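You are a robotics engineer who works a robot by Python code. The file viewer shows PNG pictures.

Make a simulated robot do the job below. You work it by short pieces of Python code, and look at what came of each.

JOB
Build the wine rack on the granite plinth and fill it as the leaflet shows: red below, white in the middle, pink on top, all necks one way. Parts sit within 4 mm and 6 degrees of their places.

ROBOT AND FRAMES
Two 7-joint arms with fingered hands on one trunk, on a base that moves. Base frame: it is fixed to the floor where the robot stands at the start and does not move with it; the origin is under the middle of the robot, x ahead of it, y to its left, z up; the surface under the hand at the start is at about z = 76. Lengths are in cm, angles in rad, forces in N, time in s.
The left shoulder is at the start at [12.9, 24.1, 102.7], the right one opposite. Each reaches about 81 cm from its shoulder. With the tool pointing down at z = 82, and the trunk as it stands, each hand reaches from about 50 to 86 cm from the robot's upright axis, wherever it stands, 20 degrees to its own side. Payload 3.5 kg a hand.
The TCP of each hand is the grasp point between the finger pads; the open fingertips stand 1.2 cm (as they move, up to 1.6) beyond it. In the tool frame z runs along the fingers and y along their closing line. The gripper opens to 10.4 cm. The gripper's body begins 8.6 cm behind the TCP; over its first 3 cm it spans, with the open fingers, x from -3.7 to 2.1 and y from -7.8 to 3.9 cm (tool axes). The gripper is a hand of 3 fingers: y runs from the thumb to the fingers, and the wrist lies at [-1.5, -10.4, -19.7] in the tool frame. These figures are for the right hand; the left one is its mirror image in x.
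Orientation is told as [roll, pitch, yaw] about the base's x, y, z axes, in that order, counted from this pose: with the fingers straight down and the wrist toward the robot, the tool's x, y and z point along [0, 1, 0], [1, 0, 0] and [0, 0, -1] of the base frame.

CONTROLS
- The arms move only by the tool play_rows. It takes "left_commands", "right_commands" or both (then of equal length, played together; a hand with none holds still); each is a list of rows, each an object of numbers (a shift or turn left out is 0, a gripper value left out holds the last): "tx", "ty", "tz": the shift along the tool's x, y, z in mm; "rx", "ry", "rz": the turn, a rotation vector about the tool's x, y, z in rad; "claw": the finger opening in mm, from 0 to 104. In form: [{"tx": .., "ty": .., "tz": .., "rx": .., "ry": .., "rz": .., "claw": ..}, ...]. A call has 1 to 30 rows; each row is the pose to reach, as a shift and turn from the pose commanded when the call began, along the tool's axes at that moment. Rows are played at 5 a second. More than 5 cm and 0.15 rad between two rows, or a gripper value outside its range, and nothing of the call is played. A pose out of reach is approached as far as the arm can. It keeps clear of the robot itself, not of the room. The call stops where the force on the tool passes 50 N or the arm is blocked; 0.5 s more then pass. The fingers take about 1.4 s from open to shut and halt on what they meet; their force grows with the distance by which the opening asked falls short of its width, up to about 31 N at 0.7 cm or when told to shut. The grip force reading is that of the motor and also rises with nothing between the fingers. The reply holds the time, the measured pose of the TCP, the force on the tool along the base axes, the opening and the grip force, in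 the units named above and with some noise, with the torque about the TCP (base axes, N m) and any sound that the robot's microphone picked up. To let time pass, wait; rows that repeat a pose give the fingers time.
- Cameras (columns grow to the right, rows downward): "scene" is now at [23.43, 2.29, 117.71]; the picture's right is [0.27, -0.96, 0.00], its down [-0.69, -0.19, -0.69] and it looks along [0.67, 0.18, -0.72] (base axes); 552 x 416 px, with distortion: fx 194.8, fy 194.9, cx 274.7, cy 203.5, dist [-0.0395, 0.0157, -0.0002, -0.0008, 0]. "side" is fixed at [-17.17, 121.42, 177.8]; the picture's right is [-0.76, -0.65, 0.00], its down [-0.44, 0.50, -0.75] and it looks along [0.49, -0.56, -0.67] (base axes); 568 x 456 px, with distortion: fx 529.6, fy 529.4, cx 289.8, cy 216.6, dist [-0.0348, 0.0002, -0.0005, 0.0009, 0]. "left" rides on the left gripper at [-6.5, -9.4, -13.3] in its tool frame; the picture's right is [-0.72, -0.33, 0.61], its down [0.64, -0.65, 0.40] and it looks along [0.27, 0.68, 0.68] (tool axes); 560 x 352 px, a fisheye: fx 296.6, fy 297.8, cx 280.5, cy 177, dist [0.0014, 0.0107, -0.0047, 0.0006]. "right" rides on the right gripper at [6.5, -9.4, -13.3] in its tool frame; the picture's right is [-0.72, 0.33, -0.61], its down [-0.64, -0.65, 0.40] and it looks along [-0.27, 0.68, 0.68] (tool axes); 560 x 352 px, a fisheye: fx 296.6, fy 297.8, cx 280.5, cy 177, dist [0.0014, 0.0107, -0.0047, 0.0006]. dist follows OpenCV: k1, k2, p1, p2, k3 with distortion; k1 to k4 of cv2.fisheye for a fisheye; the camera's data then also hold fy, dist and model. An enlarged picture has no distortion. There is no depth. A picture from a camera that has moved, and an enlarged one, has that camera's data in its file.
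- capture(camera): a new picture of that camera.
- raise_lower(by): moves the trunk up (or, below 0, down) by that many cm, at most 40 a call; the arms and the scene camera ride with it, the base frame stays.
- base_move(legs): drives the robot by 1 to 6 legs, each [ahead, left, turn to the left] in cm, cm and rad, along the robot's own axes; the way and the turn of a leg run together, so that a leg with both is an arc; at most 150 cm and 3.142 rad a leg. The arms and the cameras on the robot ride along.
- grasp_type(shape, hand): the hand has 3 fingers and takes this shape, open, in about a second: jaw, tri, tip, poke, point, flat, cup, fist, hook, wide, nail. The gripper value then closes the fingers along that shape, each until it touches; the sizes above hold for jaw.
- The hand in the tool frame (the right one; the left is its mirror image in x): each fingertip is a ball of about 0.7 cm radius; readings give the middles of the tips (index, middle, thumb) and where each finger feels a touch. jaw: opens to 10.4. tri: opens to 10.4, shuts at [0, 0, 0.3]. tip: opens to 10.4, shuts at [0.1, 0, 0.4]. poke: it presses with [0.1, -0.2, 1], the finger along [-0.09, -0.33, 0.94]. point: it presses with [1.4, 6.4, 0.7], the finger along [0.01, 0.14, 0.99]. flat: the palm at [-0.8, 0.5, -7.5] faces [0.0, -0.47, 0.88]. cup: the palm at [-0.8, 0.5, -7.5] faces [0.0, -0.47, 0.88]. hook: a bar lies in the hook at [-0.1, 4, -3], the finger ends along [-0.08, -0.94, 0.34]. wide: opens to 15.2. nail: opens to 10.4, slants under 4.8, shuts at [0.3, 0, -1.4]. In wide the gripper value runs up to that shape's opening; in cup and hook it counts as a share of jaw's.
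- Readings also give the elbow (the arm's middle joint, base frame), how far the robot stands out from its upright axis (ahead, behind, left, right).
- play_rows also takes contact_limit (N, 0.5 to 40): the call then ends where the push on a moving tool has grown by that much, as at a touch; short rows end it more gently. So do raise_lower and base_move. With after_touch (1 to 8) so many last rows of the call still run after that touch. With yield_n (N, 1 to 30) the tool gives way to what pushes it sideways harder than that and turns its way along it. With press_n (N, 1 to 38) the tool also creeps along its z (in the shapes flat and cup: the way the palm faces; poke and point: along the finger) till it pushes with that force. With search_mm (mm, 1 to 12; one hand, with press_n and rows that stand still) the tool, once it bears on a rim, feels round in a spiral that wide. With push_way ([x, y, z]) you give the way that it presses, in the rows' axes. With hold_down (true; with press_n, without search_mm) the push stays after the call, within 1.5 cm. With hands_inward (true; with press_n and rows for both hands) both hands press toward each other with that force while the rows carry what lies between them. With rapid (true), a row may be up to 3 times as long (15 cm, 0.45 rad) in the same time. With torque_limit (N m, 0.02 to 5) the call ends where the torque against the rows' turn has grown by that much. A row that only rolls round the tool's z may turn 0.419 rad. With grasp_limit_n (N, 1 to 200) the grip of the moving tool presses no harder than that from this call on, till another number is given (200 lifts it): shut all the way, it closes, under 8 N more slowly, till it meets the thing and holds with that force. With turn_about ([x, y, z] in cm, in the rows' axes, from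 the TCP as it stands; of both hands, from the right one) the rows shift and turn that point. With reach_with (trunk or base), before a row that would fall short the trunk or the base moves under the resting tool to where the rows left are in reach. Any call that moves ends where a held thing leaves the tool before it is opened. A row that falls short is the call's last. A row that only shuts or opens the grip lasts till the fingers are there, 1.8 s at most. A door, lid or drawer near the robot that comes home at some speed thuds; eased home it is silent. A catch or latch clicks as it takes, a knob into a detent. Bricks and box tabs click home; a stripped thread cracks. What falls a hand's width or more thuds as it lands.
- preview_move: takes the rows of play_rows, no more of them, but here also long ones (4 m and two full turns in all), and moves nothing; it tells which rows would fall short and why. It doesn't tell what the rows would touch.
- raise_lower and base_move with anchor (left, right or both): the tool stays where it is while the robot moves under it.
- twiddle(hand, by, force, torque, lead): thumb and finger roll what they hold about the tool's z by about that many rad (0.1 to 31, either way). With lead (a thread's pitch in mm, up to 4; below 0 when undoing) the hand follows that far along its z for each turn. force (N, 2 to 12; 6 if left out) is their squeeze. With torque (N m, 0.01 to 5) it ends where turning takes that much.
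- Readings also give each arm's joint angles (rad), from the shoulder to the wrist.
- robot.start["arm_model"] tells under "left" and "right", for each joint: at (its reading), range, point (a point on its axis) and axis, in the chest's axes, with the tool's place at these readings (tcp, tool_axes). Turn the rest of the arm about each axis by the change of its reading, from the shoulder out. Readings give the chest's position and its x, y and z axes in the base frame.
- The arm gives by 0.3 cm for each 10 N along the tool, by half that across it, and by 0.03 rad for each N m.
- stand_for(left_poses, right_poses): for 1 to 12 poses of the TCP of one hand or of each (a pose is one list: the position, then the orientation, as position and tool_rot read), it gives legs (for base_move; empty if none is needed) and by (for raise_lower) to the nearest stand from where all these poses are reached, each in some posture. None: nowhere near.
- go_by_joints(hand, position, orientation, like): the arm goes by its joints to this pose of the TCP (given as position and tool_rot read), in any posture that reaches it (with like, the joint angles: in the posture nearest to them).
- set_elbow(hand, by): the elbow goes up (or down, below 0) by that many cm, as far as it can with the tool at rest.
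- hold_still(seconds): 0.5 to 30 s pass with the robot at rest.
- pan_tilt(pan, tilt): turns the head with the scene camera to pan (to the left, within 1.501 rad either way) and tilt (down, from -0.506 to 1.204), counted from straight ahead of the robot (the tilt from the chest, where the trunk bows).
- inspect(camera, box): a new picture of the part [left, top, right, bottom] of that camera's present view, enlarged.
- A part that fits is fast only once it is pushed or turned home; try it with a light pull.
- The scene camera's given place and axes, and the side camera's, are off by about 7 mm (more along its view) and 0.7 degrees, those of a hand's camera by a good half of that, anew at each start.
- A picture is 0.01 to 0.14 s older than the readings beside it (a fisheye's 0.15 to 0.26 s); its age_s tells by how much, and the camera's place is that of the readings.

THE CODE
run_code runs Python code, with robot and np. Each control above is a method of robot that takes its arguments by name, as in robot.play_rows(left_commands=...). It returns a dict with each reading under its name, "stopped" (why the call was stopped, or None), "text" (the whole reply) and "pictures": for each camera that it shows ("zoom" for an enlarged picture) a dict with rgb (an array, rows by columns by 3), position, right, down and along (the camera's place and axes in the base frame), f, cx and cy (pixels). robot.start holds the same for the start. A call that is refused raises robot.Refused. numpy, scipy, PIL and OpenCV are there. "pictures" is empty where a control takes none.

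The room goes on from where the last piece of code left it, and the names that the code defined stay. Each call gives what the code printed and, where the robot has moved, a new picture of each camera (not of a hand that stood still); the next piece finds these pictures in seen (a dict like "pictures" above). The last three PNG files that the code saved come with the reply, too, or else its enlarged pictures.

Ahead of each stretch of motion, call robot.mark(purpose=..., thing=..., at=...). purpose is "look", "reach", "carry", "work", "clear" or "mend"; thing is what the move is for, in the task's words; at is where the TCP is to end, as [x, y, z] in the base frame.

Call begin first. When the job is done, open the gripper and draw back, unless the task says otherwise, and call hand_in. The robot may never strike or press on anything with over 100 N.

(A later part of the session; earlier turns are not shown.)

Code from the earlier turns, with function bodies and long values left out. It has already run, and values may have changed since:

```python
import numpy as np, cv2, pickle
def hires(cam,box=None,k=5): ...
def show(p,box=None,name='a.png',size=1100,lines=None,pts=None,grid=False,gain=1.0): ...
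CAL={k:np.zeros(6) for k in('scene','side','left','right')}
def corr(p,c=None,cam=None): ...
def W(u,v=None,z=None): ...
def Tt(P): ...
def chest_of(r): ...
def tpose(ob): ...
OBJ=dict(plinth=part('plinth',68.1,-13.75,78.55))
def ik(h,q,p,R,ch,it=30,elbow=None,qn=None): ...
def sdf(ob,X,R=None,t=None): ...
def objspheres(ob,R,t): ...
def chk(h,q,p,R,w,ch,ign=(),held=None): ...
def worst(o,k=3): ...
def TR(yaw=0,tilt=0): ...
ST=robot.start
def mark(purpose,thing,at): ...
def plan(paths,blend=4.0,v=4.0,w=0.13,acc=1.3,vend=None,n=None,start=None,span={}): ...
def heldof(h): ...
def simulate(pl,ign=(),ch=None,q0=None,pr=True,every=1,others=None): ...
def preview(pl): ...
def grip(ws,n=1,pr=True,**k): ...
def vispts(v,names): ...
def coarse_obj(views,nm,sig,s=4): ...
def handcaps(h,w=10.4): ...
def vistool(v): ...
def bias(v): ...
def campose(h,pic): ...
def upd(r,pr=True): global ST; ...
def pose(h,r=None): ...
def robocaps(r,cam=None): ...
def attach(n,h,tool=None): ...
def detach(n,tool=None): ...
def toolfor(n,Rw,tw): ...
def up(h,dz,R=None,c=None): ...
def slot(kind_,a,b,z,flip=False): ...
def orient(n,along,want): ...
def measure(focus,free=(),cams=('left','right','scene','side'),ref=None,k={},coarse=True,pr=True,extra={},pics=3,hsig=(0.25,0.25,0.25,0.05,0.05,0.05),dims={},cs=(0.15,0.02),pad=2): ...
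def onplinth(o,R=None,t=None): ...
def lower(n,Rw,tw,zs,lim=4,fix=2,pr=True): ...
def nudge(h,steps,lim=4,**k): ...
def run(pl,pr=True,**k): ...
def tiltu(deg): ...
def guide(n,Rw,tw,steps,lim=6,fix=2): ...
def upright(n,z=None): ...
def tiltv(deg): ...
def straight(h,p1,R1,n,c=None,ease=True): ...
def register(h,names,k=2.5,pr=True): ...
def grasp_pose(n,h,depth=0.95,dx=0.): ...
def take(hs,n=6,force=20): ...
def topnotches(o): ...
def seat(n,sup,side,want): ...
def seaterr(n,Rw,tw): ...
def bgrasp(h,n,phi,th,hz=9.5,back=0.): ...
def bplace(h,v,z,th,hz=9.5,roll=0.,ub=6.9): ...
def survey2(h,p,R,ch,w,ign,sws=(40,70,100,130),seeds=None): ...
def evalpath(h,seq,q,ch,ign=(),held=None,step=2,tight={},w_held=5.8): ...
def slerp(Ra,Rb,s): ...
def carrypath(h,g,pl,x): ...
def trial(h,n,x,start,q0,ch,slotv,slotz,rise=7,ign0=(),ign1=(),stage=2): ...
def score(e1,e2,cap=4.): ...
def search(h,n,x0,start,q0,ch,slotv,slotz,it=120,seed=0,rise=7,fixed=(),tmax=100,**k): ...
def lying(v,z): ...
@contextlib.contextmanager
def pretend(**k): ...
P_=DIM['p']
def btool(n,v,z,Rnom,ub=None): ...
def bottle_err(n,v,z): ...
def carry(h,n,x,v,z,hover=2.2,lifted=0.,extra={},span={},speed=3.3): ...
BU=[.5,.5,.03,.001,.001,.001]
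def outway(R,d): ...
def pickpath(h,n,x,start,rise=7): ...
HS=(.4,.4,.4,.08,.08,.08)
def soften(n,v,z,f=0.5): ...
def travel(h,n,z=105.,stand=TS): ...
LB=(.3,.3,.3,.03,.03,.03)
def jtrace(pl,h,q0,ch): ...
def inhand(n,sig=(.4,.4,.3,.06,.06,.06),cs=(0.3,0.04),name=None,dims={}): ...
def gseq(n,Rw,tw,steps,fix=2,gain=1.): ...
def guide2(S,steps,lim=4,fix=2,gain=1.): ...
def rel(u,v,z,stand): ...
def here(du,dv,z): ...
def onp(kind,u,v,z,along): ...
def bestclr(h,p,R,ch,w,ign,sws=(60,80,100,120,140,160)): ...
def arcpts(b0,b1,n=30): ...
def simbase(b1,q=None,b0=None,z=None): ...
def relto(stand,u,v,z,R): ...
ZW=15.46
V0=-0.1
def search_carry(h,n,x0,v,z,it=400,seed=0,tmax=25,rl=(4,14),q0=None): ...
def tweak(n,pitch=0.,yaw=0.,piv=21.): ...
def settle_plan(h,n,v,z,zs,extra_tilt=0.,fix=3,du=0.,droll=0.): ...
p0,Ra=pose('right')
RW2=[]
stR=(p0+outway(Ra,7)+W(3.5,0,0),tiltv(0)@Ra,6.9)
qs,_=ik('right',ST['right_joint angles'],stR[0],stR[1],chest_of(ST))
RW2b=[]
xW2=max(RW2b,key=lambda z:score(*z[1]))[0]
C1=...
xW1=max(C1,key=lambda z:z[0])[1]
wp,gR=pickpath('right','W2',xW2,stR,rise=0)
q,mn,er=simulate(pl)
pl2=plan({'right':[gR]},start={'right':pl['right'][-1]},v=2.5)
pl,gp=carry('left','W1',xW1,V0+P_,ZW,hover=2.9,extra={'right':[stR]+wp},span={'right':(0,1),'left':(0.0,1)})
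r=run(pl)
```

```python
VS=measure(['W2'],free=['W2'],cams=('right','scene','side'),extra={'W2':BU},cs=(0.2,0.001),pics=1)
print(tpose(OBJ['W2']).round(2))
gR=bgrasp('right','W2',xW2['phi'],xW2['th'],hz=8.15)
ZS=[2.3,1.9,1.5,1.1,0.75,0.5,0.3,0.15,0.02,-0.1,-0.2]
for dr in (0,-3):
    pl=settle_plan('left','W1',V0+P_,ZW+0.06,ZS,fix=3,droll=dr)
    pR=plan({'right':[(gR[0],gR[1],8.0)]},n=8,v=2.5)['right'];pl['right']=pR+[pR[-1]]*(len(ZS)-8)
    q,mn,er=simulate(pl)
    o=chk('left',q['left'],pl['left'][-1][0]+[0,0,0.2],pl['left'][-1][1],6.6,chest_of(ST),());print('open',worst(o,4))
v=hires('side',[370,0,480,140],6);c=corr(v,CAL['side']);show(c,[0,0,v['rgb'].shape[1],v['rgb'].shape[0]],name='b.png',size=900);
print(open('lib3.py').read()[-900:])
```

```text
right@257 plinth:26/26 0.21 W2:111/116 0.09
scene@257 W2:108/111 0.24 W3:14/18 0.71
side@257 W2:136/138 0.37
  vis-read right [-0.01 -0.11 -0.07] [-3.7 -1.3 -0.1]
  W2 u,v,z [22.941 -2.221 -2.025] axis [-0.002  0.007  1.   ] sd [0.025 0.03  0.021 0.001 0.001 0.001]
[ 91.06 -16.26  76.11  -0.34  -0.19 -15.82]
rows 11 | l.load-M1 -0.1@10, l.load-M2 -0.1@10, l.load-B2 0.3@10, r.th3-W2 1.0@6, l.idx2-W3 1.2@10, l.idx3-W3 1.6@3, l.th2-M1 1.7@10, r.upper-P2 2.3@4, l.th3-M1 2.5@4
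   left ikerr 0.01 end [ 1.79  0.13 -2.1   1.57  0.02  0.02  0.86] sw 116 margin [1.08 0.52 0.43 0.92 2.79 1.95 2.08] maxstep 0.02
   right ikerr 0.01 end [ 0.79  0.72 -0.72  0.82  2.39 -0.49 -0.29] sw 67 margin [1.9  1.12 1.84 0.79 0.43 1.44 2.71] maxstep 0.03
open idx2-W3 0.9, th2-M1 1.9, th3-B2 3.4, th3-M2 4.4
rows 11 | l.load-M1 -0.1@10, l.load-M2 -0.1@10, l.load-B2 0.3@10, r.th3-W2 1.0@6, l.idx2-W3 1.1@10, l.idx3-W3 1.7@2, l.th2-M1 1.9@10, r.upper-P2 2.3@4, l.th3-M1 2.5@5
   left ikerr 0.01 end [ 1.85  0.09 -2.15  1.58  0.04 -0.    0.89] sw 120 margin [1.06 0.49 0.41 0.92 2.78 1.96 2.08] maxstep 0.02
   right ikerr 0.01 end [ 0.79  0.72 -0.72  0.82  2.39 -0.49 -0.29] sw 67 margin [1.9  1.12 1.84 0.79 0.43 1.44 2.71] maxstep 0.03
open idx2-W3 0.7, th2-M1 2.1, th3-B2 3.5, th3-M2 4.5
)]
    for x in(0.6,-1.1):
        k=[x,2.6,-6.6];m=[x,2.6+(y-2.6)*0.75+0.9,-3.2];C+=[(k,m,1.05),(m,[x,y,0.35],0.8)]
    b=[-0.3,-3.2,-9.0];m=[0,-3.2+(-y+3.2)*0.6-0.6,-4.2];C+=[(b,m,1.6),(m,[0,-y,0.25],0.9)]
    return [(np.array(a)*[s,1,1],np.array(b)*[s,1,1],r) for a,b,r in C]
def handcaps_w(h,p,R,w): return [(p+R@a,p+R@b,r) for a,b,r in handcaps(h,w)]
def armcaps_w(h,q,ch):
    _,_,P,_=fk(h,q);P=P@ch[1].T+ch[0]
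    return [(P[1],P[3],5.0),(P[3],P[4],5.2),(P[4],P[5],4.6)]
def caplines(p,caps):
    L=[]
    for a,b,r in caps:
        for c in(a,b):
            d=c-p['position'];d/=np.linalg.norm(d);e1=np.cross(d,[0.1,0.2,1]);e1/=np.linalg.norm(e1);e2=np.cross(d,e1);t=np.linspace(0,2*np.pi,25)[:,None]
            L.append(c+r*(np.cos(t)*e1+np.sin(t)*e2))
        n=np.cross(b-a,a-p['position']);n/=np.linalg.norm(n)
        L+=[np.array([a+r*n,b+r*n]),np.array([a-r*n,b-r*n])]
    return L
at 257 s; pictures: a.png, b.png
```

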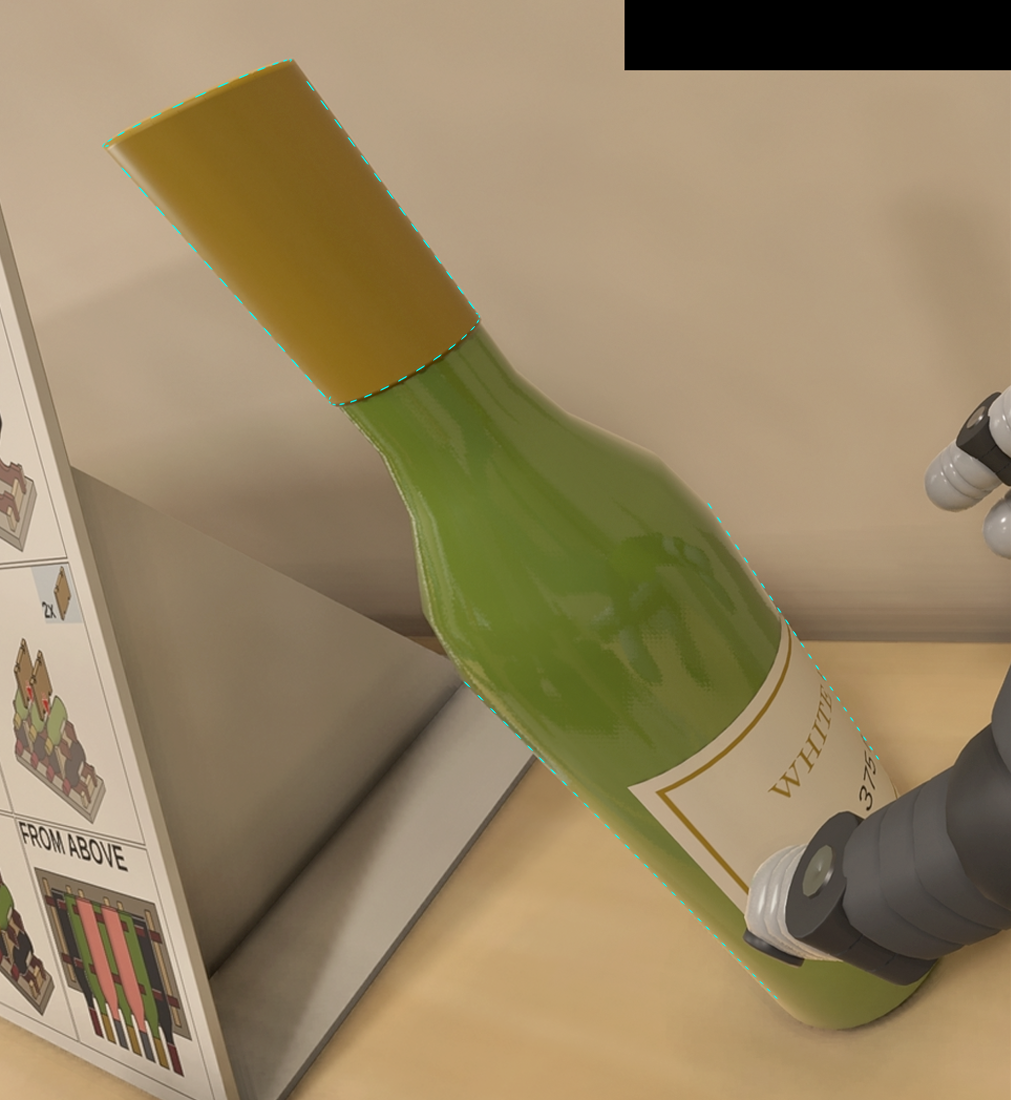

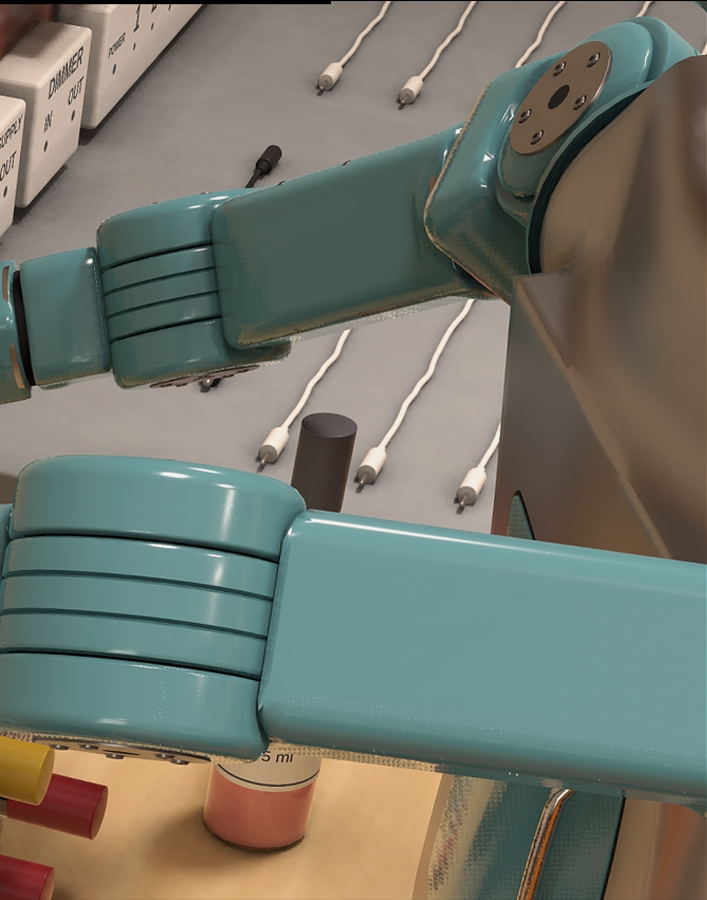

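```python
pl=settle_plan('left','W1',V0+P_,ZW+0.06,ZS+[-0.3],fix=3,droll=0);pl['right']=pR+[pR[-1]]*(len(ZS)+1-8)
r=run(pl,contact_limit=6.5)
VS=measure(['W1','M1','M2'],cams=('left','scene','side'),cs=(0.2,0.02),hsig=(.3,.3,.3,.05,.05,.05),pics=3)
bottle_err('W1',V0+P_,ZW)
VS=measure(['W2'],free=['W2'],cams=('right','side'),extra={'W2':[.02,.02,.02,.001,.001,.001]},cs=(0.02,0.001),pics=0)
print(Tt(pose('right')[0]-bgrasp('right','W2',xW2['phi'],xW2['th'],hz=8.15)[0]))
```

```text
t=260.5 stopped=None base [ 16.416 -12.93    0.447] chest [ 20.793 -11.026 120.25 ]
  left [66.44 -5.51 93.95] [ 38.7 -11.1 -90.2] w 4.36 gf 30.9 F [-0.5 -0.4 -3.4] sw 116 el [ 39.  26. 122.] [ 1.8   0.13 -2.1   1.58  0.03  0.01  0.86]
  right [ 91.23 -16.37  84.67] [62.8  0.1  0.1] w 7.95 gf 0.1 F [ 0.2 -0.8  0.5] sw 66 el [ 55. -42. 102.] [ 0.79  0.72 -0.72  0.83  2.35 -0.48 -0.27]
   miss left [-0.24 -0.01  0.24] [-1.4  1.2 -0.4]
   miss right [0.14 0.21 0.14] [-3.4  1.  -6.4]
left@260 plinth:22/22 0.10 F2:19/19 0.28 L2:12/12 0.03 M1:62/62 0.25 M2:44/56 0.16 B2:61/62 0.21 W1:55/56 0.15 W3:28/28 0.06 R1:40/40 0.28 R2:52/53 0.16 R3:29/30 0.24
scene@260 plinth:39/41 0.41 F1:7/8 0.07 F2:21/21 0.09 L1:18/18 0.24 L2:19/19 0.29 M1:192/203 0.23 M2:133/136 0.19 B1:106/130 0.20 W1:100/100 0.24 W2:45/45 0.55 W3:132/138 0.35 R1:15/15 0.83 R2:80/80 0.27 R3:63/63 0.30 R4:22/22 0.66
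side@260 plinth:7/7 0.21 M1:61/62 0.27 M2:88/90 0.28 B2:76/77 0.20 W1:56/56 0.29 W3:12/12 0.16 R1:24/24 0.65 R2:55/56 0.44 R3:15/15 0.73
  vis-read left [ 0.11 -0.01  0.02] [ 1.7 -0.9  0.5]
  W1 u,v,z [ 7.084  8.355 15.596] axis [-1.     0.009 -0.003] sd [0.014 0.024 0.029 0.048 0.013 0.001]
  in-hand change W1 [0.19 0.05 0.02] [0.22 0.09 0.86]
  bottle error at rear rail [ 0.03 -0.04  0.13] front rail [0.03 0.05 0.1 ]
right@260 plinth:4/4 0.20 W2:66/69 0.12
side@260 W2:132/135 0.38
  vis-read right [-0.07 -0.09 -0.01] [-2.7 -1.1  1.3]
  W2 u,v,z [22.91  -2.187 -1.936] axis [-0.001  0.009  1.   ] sd [0.017 0.017 0.018 0.001 0.001 0.001]
[0.106 0.08  0.035]
at 261 s; pictures: scene, right, left, side, a.png, b.png, c.png
```

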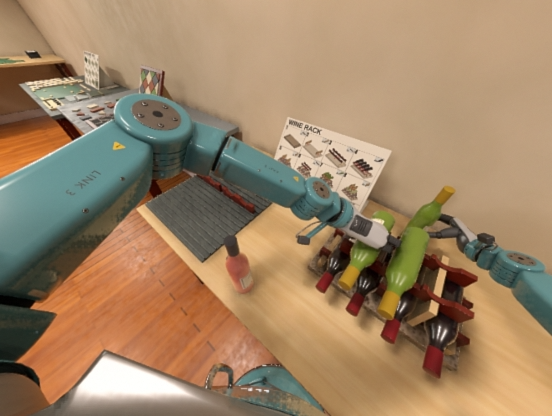

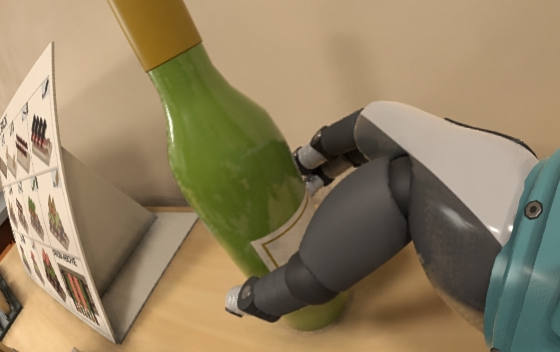

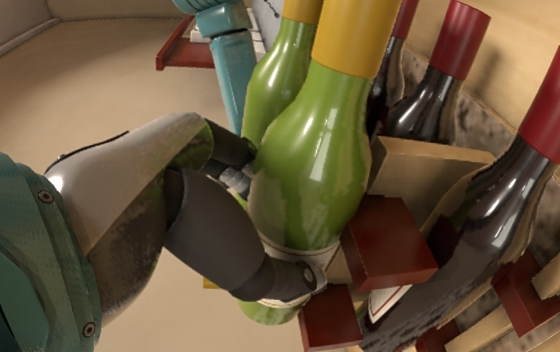

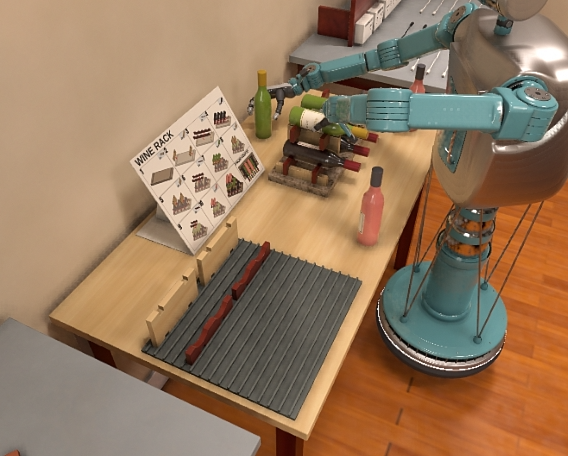

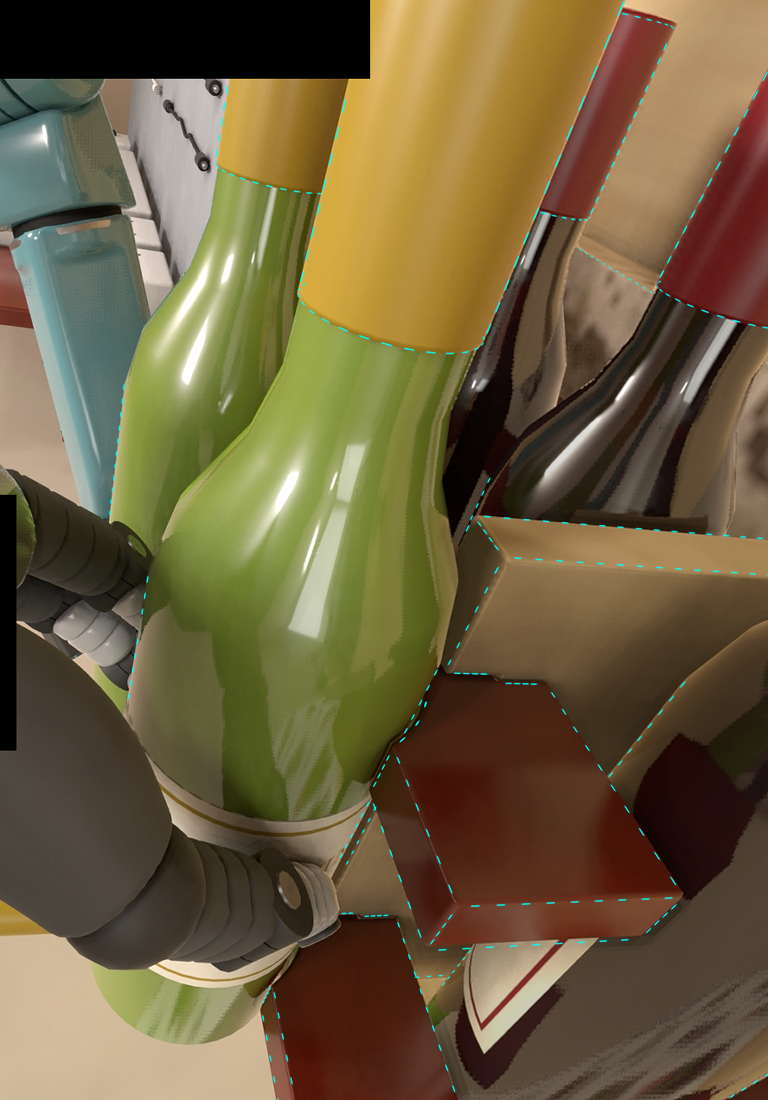

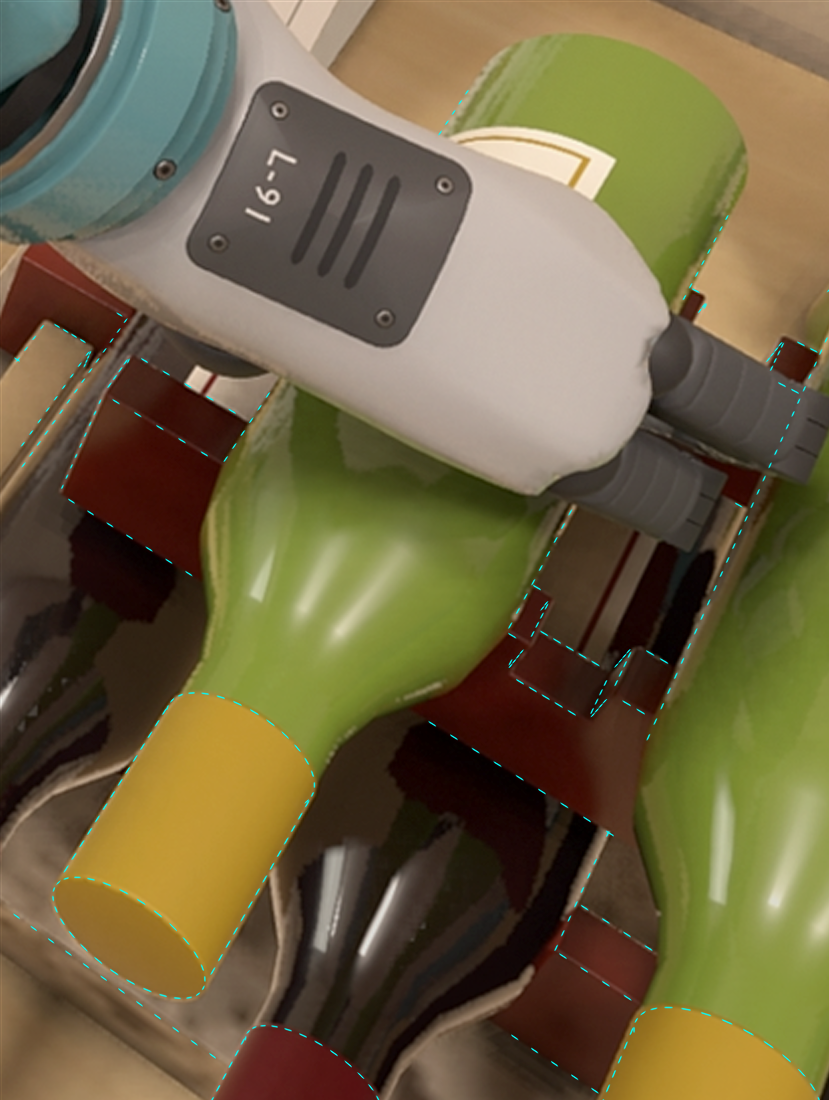

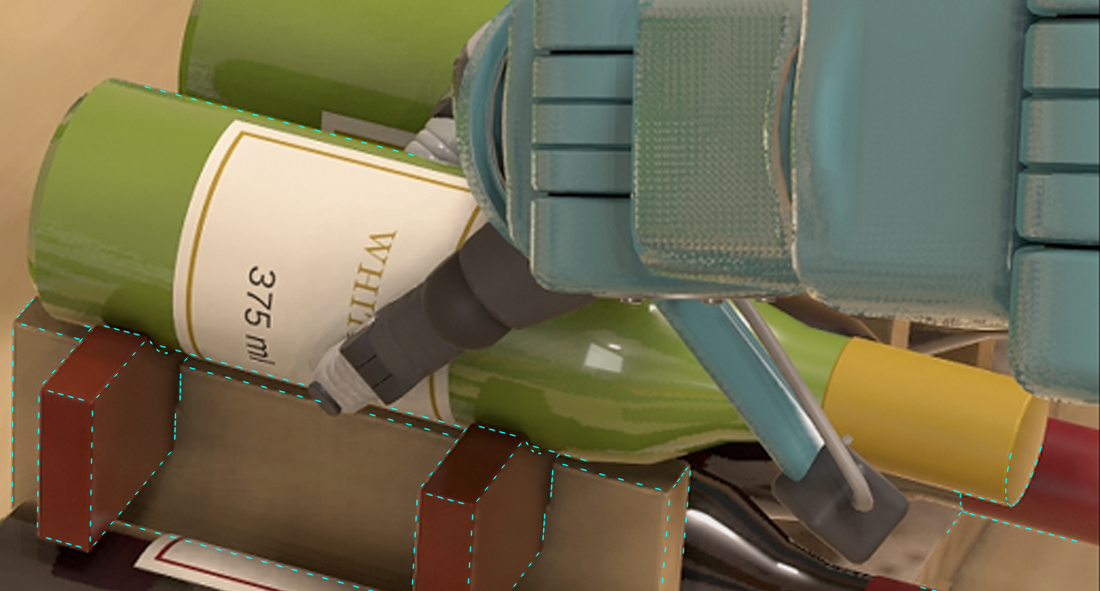

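```python
detach('W1')
mark('clear','white bottle',pose('left')[0]+[0,0,8])
r=grip({'left':6.6,'right':0},n=2,grasp_limit_n=200)
if r['right_grip_force']<28: r=grip({'right':0},grasp_limit_n=200)
attach('W2','right')
VS=measure(['W2'],cams=('right','scene','side'),hsig=(.4,.4,.4,.05,.05,.05),cs=(0.3,0.03),pics=0)
VS=measure(['W1'],free=['W1'],cams=('left','scene','side'),cs=(0.2,0.02),extra={'W1':LB},pics=0)
bottle_err('W1',V0+P_,ZW)
ZW=15.54
C2=[search_carry('right','W2',dict(xW2,roll=11.,lift=max(5.,l)),V0-P_,ZW,seed=s,it=550,rl=(9,13),tmax=20) for s,l in enumerate((5.,8.,11.))]
xW2=max(C2,key=lambda z:z[0])[1]
TS=(13.8,48.,0.)
tL=relto(TS,72.9-0.08,64.4,102,TR());p0,Ra=pose('left');print(Tt(tL[0]))
wpL=[(p0+outway(Ra,7)+W(1.5,0,0),Ra,6.6),(tL[0],tL[1],2.4)]
pl,gp=carry('right','W2',xW2,V0-P_,ZW,hover=2.9,extra={'left':wpL},span={'left':(0,0.9),'right':(0.0,1)})
q,mn,er=simulate(pl);print(sorted([(float(round(d[0],1)),k,d[1]) for k,d in mn.items()])[:22]);print(mn[('l','r')],mn[('r','body')]);preview(pl);
```

```text
t=262.9 stopped=None base [ 16.416 -12.93    0.447] chest [ 20.764 -11.017 120.25 ]
  left [66.41 -5.52 93.93] [ 38.6 -11.1 -90.3] w 6.66 gf 0.1 F [-0.5 -0.7  0.5] sw 116 el [ 39.  26. 122.] [ 1.8   0.13 -2.1   1.58  0.03  0.01  0.86]
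  right [ 91.22 -16.34  84.67] [62.8  0.1  0.1] w 5.32 gf 31.0 F [-0.9  0.5 -0.3] sw 66 el [ 55. -42. 102.] [ 0.79  0.72 -0.72  0.83  2.35 -0.48 -0.27]
   tips left [[-0.59, 3.99, 0.32], [1.18, 3.98, 0.41], [0.03, -4.11, 0.3]] []
   tips right [[0.66, 3.27, 0.4], [-1.11, 3.38, 0.45], [-0.01, -3.55, 0.29]] [('right_touch', [[0.64, 2.67, 0.29], [-1.13, 2.68, 0.46], [0.07, -3.02, 0.23]])]
right@263 plinth:6/6 0.21 W2:64/68 0.08
scene@263 M2:3/3 0.31 W2:110/113 0.24 W3:13/14 0.69
side@263 W2:129/130 0.21
  vis-read right [-0.05 -0.1  -0.11] [-2.   0.1  0.7]
  W2 u,v,z [22.927 -2.095 -2.045] axis [-0.002  0.003  1.   ] sd [0.039 0.037 0.034 0.002 0.002 0.05 ]
  in-hand change W2 [0.1  0.07 0.19] [ 6.32  0.47 -3.3 ]
left@263 plinth:11/12 0.06 L2:3/3 0.08 M1:62/62 0.19 M2:40/48 0.38 B2:41/41 0.14 W1:57/57 0.08 W3:25/25 0.07 R1:22/22 0.21 R2:15/15 0.19 R3:21/21 0.20
scene@263 plinth:5/5 0.61 F2:7/7 0.19 L1:8/8 0.64 M1:78/78 0.20 M2:7/7 0.46 W1:91/93 0.24 W3:23/26 0.46 R1:7/7 0.90 R2:9/9 0.01
side@263 M1:26/30 0.42 M2:49/50 0.26 B2:55/55 0.12 W1:52/53 0.15 R3:9/9 0.95
  vis-read left [ 0.11 -0.03  0.03] [ 1.5 -1.2  0. ]
  W1 u,v,z [ 7.032  8.436 15.56 ] axis [-1.     0.002 -0.001] sd [0.015 0.029 0.029 0.029 0.008 0.002]
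  bottle error at rear rail [-0.02  0.03  0.1 ] front rail [-0.02  0.05  0.09]
W2 score 2.27 {'phi': 90.43, 'th': 27.0, 'v1': [11.01, 0.93, 18.19], 's1': 0.9, 'lift': 5.16, 'over': 5.0, 's2': 0.69, 'v2': [1.28, -4.36, 4.38], 'r2': [-0.17, -0.11, -0.08], 'roll': 13.0} 
    {'ok': np.True_, 'err': 0.01, 'q': [0.88, 1.67, -1.23, 2.32, 1.11, -0.2, -0.36], 'clr': 2.49, 'who': 'upper-P2@0/20', 'dq': 0.15, 'rows': 20, 'mg': 0.2, 'mgp': 0.16, 'sw': 107.35}
W2 score 2.28 {'phi': 90.43, 'th': 27.0, 'v1': [11.01, 0.93, 18.19], 's1': 0.9, 'lift': 4.2, 'over': 5.0, 's2': 0.64, 'v2': [9.27, -1.65, 4.4], 'r2': [-0.09, -0.01, -0.15], 'roll': 13.0} 
    {'ok': np.True_, 'err': 0.01, 'q': [0.9, 1.67, -1.25, 2.32, 1.11, -0.2, -0.36], 'clr': 2.49, 'who': 'upper-P2@0/20', 'dq': 0.17, 'rows': 20, 'mg': 0.2, 'mgp': 0.16, 'sw': 107.19}
W2 score 2.27 {'phi': 90.43, 'th': 27.0, 'v1': [11.01, 0.93, 18.19], 's1': 0.9, 'lift': 5.09, 'over': 5.0, 's2': 0.8, 'v2': [5.08, -0.1, 6.31], 'r2': [0.03, 0.17, -0.22], 'roll': 13.0} 
    {'ok': np.True_, 'err': 0.01, 'q': [0.93, 1.67, -1.28, 2.32, 1.12, -0.21, -0.37], 'clr': 2.49, 'who': 'upper-P2@0/20', 'dq': 0.16, 'rows': 20, 'mg': 0.2, 'mgp': 0.16, 'sw': 106.99}
[ 62.548  27.371 102.   ]
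rows 27 | l.th3-W1 0.3@0, r.load-table 0.6@0, l.idx3-W1 0.7@1, l.idx3-W3 1.1@0, r.load-M1 2.2@26, r.load-M2 2.3@26, r.idx3-W3 2.3@26, l.th3-M1 2.3@0, r.upper-P2 2.4@0
   right ikerr 0.01 end [ 0.93  1.71 -1.17  2.35  1.3  -0.26 -0.48] sw 105 margin [1.86 0.85 1.39 0.16 0.51 1.47 2.47] maxstep 0.13
   left ikerr 0.01 end [ 2.32  0.46 -2.41  1.72  1.37 -0.74  1.37] sw 132 margin [0.64 0.53 0.16 0.59 1.49 1.26 1.59] maxstep 0.10
[(0.3, ('l.th3', 'W1'), 0), (0.6, ('r.load', 'table'), 0), (0.7, ('l.idx3', 'W1'), 1), (1.1, ('l.idx3', 'W3'), 0), (2.2, ('r.load', 'M1'), 26), (2.3, ('l.th3', 'M1'), 0), (2.3, ('r.idx3', 'W3'), 26), (2.3, ('r.load', 'M2'), 26), (2.4, ('r.upper', 'P2'), 0), (2.7, ('r.load', 'W3'), 17), (3.3, ('r.load', 'B1'), 26), (3.8, ('l.th3', 'B2'), 0), (3.8, ('r.th3', 'M1'), 26), (4.1, ('r.fore', 'M2'), 0), (4.3, ('r.th3', 'M2'), 20), (4.4, ('r.wrist', 'M2'), 1), (4.6, ('l.th3', 'M2'), 0), (4.9, ('r.mid1', 'wall'), 0), (4.9, ('r.wrist', 'R4'), 0), (5.1, ('r.th3', 'B1'), 26), (5.3, ('l.th3', 'R1'), 0), (5.3, ('r.load', 'wall'), 13)]
(np.float64(18.377857118612745), 0) (np.float64(14.632044150302), 26)
preview: every row is in reach
left fingertips at the last pose, as now bent (base frame): [[56.0, 45.6, 101.5], [54.9, 46.9, 101.5], [49.6, 40.7, 101.6]]
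right fingertips at the last pose, as now bent (base frame): [[69.1, -0.5, 97.1], [70.5, -0.1, 97.9], [71.4, -6.8, 95.9]]
at 263 s; pictures: scene, right, left, side, 1910_zoom.png, 1912_zoom.png, 1913_zoom.png
```

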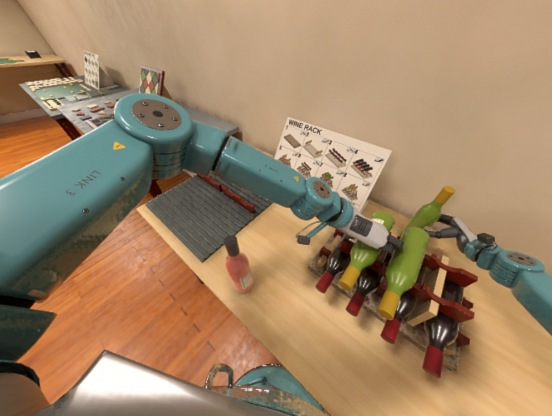

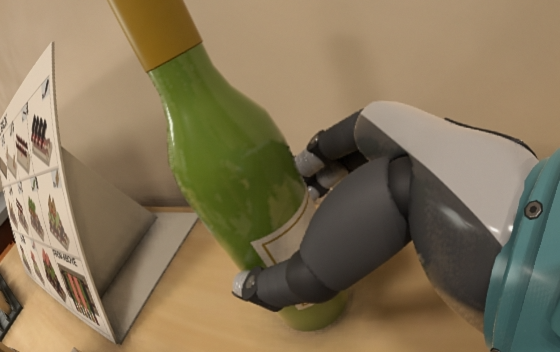

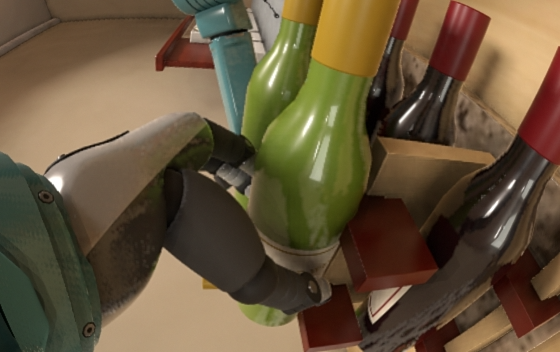

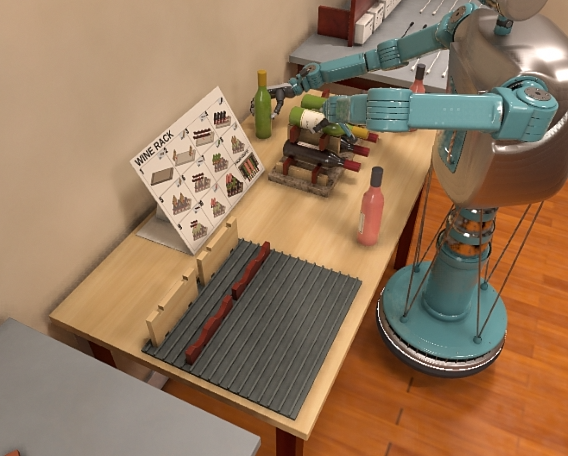

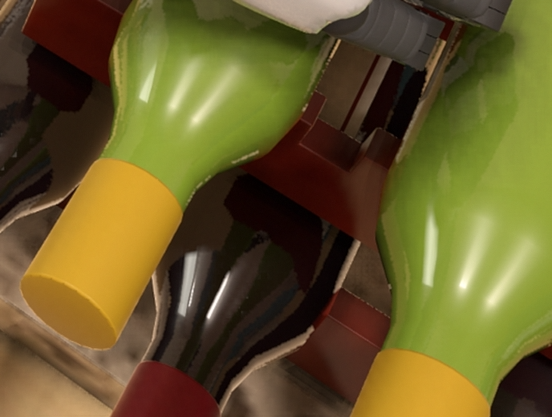

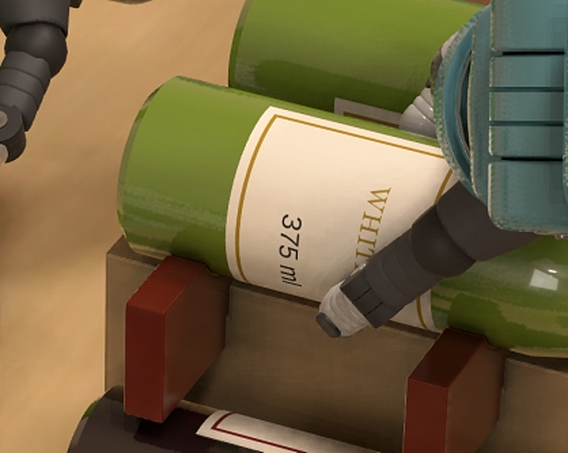

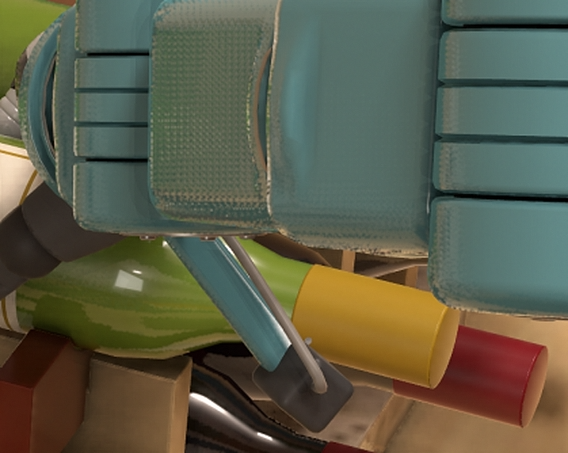

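```python
best=None
for lift,over,v2,s2 in ((6,6,[7,-5,7],0.64),(7,7,[6,-6,7],0.66),(7,7,[4,-7,7],0.7),(8,7,[5,-5,8],0.6)):
    x=dict(xW2,lift=lift,over=over,v2=v2,s2=s2,roll=12.)
    pl,gp=carry('right','W2',x,V0-P_,ZW,hover=2.9,extra={'left':wpL},span={'left':(0,0.9),'right':(0.07,1)})
    q,mn,er=simulate(pl,pr=False);Q=jtrace(pl,'right',ST['right_joint angles'],chest_of(ST))
    print(lift,over,v2,len(Q),np.abs(np.diff(Q,axis=0)).max().round(2),Q[:,3].max().round(2),Q[-1].round(2),sorted([(float(round(d[0],1)),k[0]+'-'+k[1],d[1]) for k,d in mn.items() if k[0][0]=='r' and 3<d[1]<len(Q)-3])[:6])
```

```text
6 6 [7, -5, 7] 27 0.12 2.36 [ 0.93  1.71 -1.16  2.36  1.27 -0.29 -0.45] [(7.1, 'r.load-wall', 11), (9.6, 'r.th2-B1', 5), (10.2, 'r.th2-W3', 8), (10.3, 'r.cuff-M2', 7), (10.3, 'r.th3-W3', 9), (10.9, 'r.th2-R3', 4)]
7 7 [6, -6, 7] 27 0.12 2.37 [ 0.93  1.71 -1.16  2.36  1.27 -0.29 -0.45] [(4.9, 'r.mid1-wall', 4), (7.6, 'r.load-wall', 8), (10.1, 'r.th2-W3', 7), (10.1, 'r.th3-W3', 9), (10.2, 'r.th2-B1', 5), (10.6, 'r.cuff-M2', 7)]
7 7 [4, -7, 7] 27 0.12 2.37 [ 0.9   1.71 -1.13  2.36  1.27 -0.28 -0.45] [(4.9, 'r.mid1-wall', 4), (9.6, 'r.th3-W3', 9), (9.8, 'r.th2-W3', 7), (10.0, 'r.th2-B1', 5), (10.2, 'r.th2-M2', 11), (10.3, 'r.cuff-M2', 7)]
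8 7 [5, -5, 8] 27 0.12 2.37 [ 0.99  1.7  -1.22  2.36  1.28 -0.3  -0.46] [(4.9, 'r.mid1-wall', 4), (9.6, 'r.th3-W3', 9), (9.9, 'r.th2-W3', 7), (10.9, 'r.cuff-M2', 7), (10.9, 'r.th2-B1', 5), (11.0, 'r.th2-R3', 4)]
at 263 s; pictures: none, as the robot has not moved
```

```python
def loadtrace(pl,h,names):
    o=heldof(h);out=[]
    for p,R,c in pl[h]:
        X,r=objspheres(o,R@o['R'],p+R@o['t']);out.append(min((sdf(OBJ[n],X)-r).min() for n in names))
    return np.round(out,1)
xW2=dict(xW2,lift=7,over=7,v2=[5,-6,7],s2=0.66,roll=12.)
pl,gp=carry('right','W2',xW2,V0-P_,ZW,hover=2.9,extra={'left':wpL},span={'left':(0,0.9),'right':(0.07,1)})
print(loadtrace(pl,'right',['W3','W1','M1','M2','B1']));q,mn,er=simulate(pl);preview(pl);
```

```text
[12.7 12.7 12.7 12.7 12.7 12.1 11.4 10.7 10.   9.5  9.   8.7  8.6  8.6  8.8  9.1  9.   8.1  7.5  6.9  6.3  5.8  5.4  4.5  3.5  2.7  2.2]
rows 27 | r.load-table 0.1@0, l.th3-W1 0.3@0, l.idx3-W1 0.7@1, l.idx3-W3 1.1@0, r.load-M1 2.2@26, r.load-M2 2.3@26, r.idx3-W3 2.3@26, l.th3-M1 2.3@0, r.upper-P2 2.4@0
   right ikerr 0.01 end [ 0.93  1.71 -1.16  2.36  1.27 -0.29 -0.45] sw 104 margin [1.87 0.83 1.4  0.14 0.51 1.41 2.44] maxstep 0.11
   left ikerr 0.01 end [ 2.32  0.46 -2.41  1.72  1.37 -0.74  1.37] sw 132 margin [0.64 0.53 0.16 0.59 1.49 1.26 1.59] maxstep 0.10
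preview: every row is in reach
left fingertips at the last pose, as now bent (base frame): [[56.0, 45.6, 101.5], [54.9, 46.9, 101.5], [49.6, 40.7, 101.6]]
right fingertips at the last pose, as now bent (base frame): [[69.1, -0.5, 97.1], [70.5, -0.1, 97.9], [71.4, -6.8, 96.0]]
at 263 s; pictures: scene, side
```

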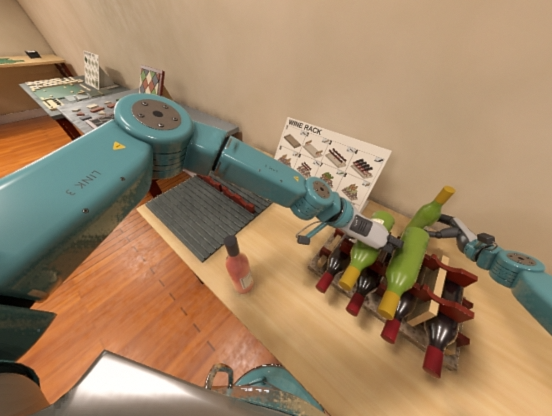

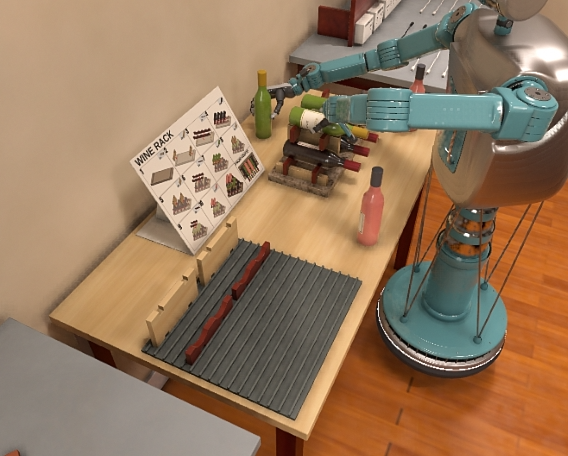

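```python
mark('carry','white bottle',gp[0])
r=run(pl)
VS=measure(['W2','M1','M2'],cams=('right','scene','side'),cs=(0.3,0.07),hsig=HS)
bottle_err('W2',V0-P_,ZW)
print(ST['right_fingertips'],ST.get('right_touch'))
```

```text
t=268.9 stopped=None base [ 16.416 -12.93    0.447] chest [ 20.853 -11.178 120.33 ]
  left [ 62.53  27.35 101.76] [ 0.  -0.1 25.5] w 2.46 gf 0.0 F [-0.4  0.8 -0.4] sw 118 el [ 28.  35. 130.] [ 2.16  0.58 -2.16  1.72  1.25 -0.93  1.31]
  right [ 66.59 -22.88  96.85] [-26.8 -12.3  90.1] w 4.38 gf 31.0 F [ 0.5  0.2 -7.2] sw 106 el [ 46. -59. 123.] [ 0.84  1.72 -1.09  2.35  1.32 -0.26 -0.5 ]
   miss right [-0.11 -0.31 -0.09] [5.8 6.  5.5]
   miss left [-0.02 -0.02 -0.24] [ 1.3 -1.3 -2.6]
right@269 plinth:28/28 0.17 F1:26/29 0.34 L1:12/12 0.45 L2:10/11 0.20 M1:87/87 0.21 M2:82/82 0.25 S1:25/25 0.29 S2:129/136 0.49 B1:109/113 0.20 B3:84/84 0.44 B4:137/137 0.44 W1:76/79 0.23 W2:69/73 0.12 W3:48/49 0.33 R2:30/31 0.21 R3:55/58 0.12 R4:50/50 0.27 P1:8/8 0.58
scene@269 plinth:65/66 0.25 F1:5/5 0.19 F2:35/35 0.30 L1:35/35 0.31 L2:20/20 0.13 M1:148/156 0.22 M2:130/132 0.29 B1:80/86 0.30 W1:137/139 0.34 W2:103/104 0.26 W3:120/138 0.40 R1:24/24 0.68 R2:81/81 0.32 R3:87/87 0.40 R4:31/31 0.33
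side@269 plinth:26/26 0.21 F1:3/3 0.11 M1:59/59 0.25 B1:11/11 0.23 B2:45/45 0.22 W1:80/80 0.21 W3:27/27 0.62 R1:17/17 0.67 R2:63/65 0.24 R3:53/56 0.22 R4:33/33 0.33
  vis-read right [ 0.05 -0.12  0.03] [-0.2 -1.9  0.8]
  W2 u,v,z [ 6.971 -9.046 18.525] axis [-1.     0.007 -0.022] sd [0.011 0.018 0.023 0.077 0.022 0.002]
  in-hand change W2 [-0.07 -0.03 -0.18] [ 1.49 -1.65 -0.29]
  bottle error at rear rail [-0.08 -0.42  2.93] front rail [-0.08 -0.35  2.72]
[[0.67, 3.15, 0.38], [-1.13, 3.12, 0.37], [0.13, -3.51, 0.32]] [[0.58, 2.74, 0.29], [-1.11, 2.7, 0.4], [-0.04, -3.02, 0.28]]
at 269 s; pictures: scene, right, left, side, a.png, b.png, c.png
```

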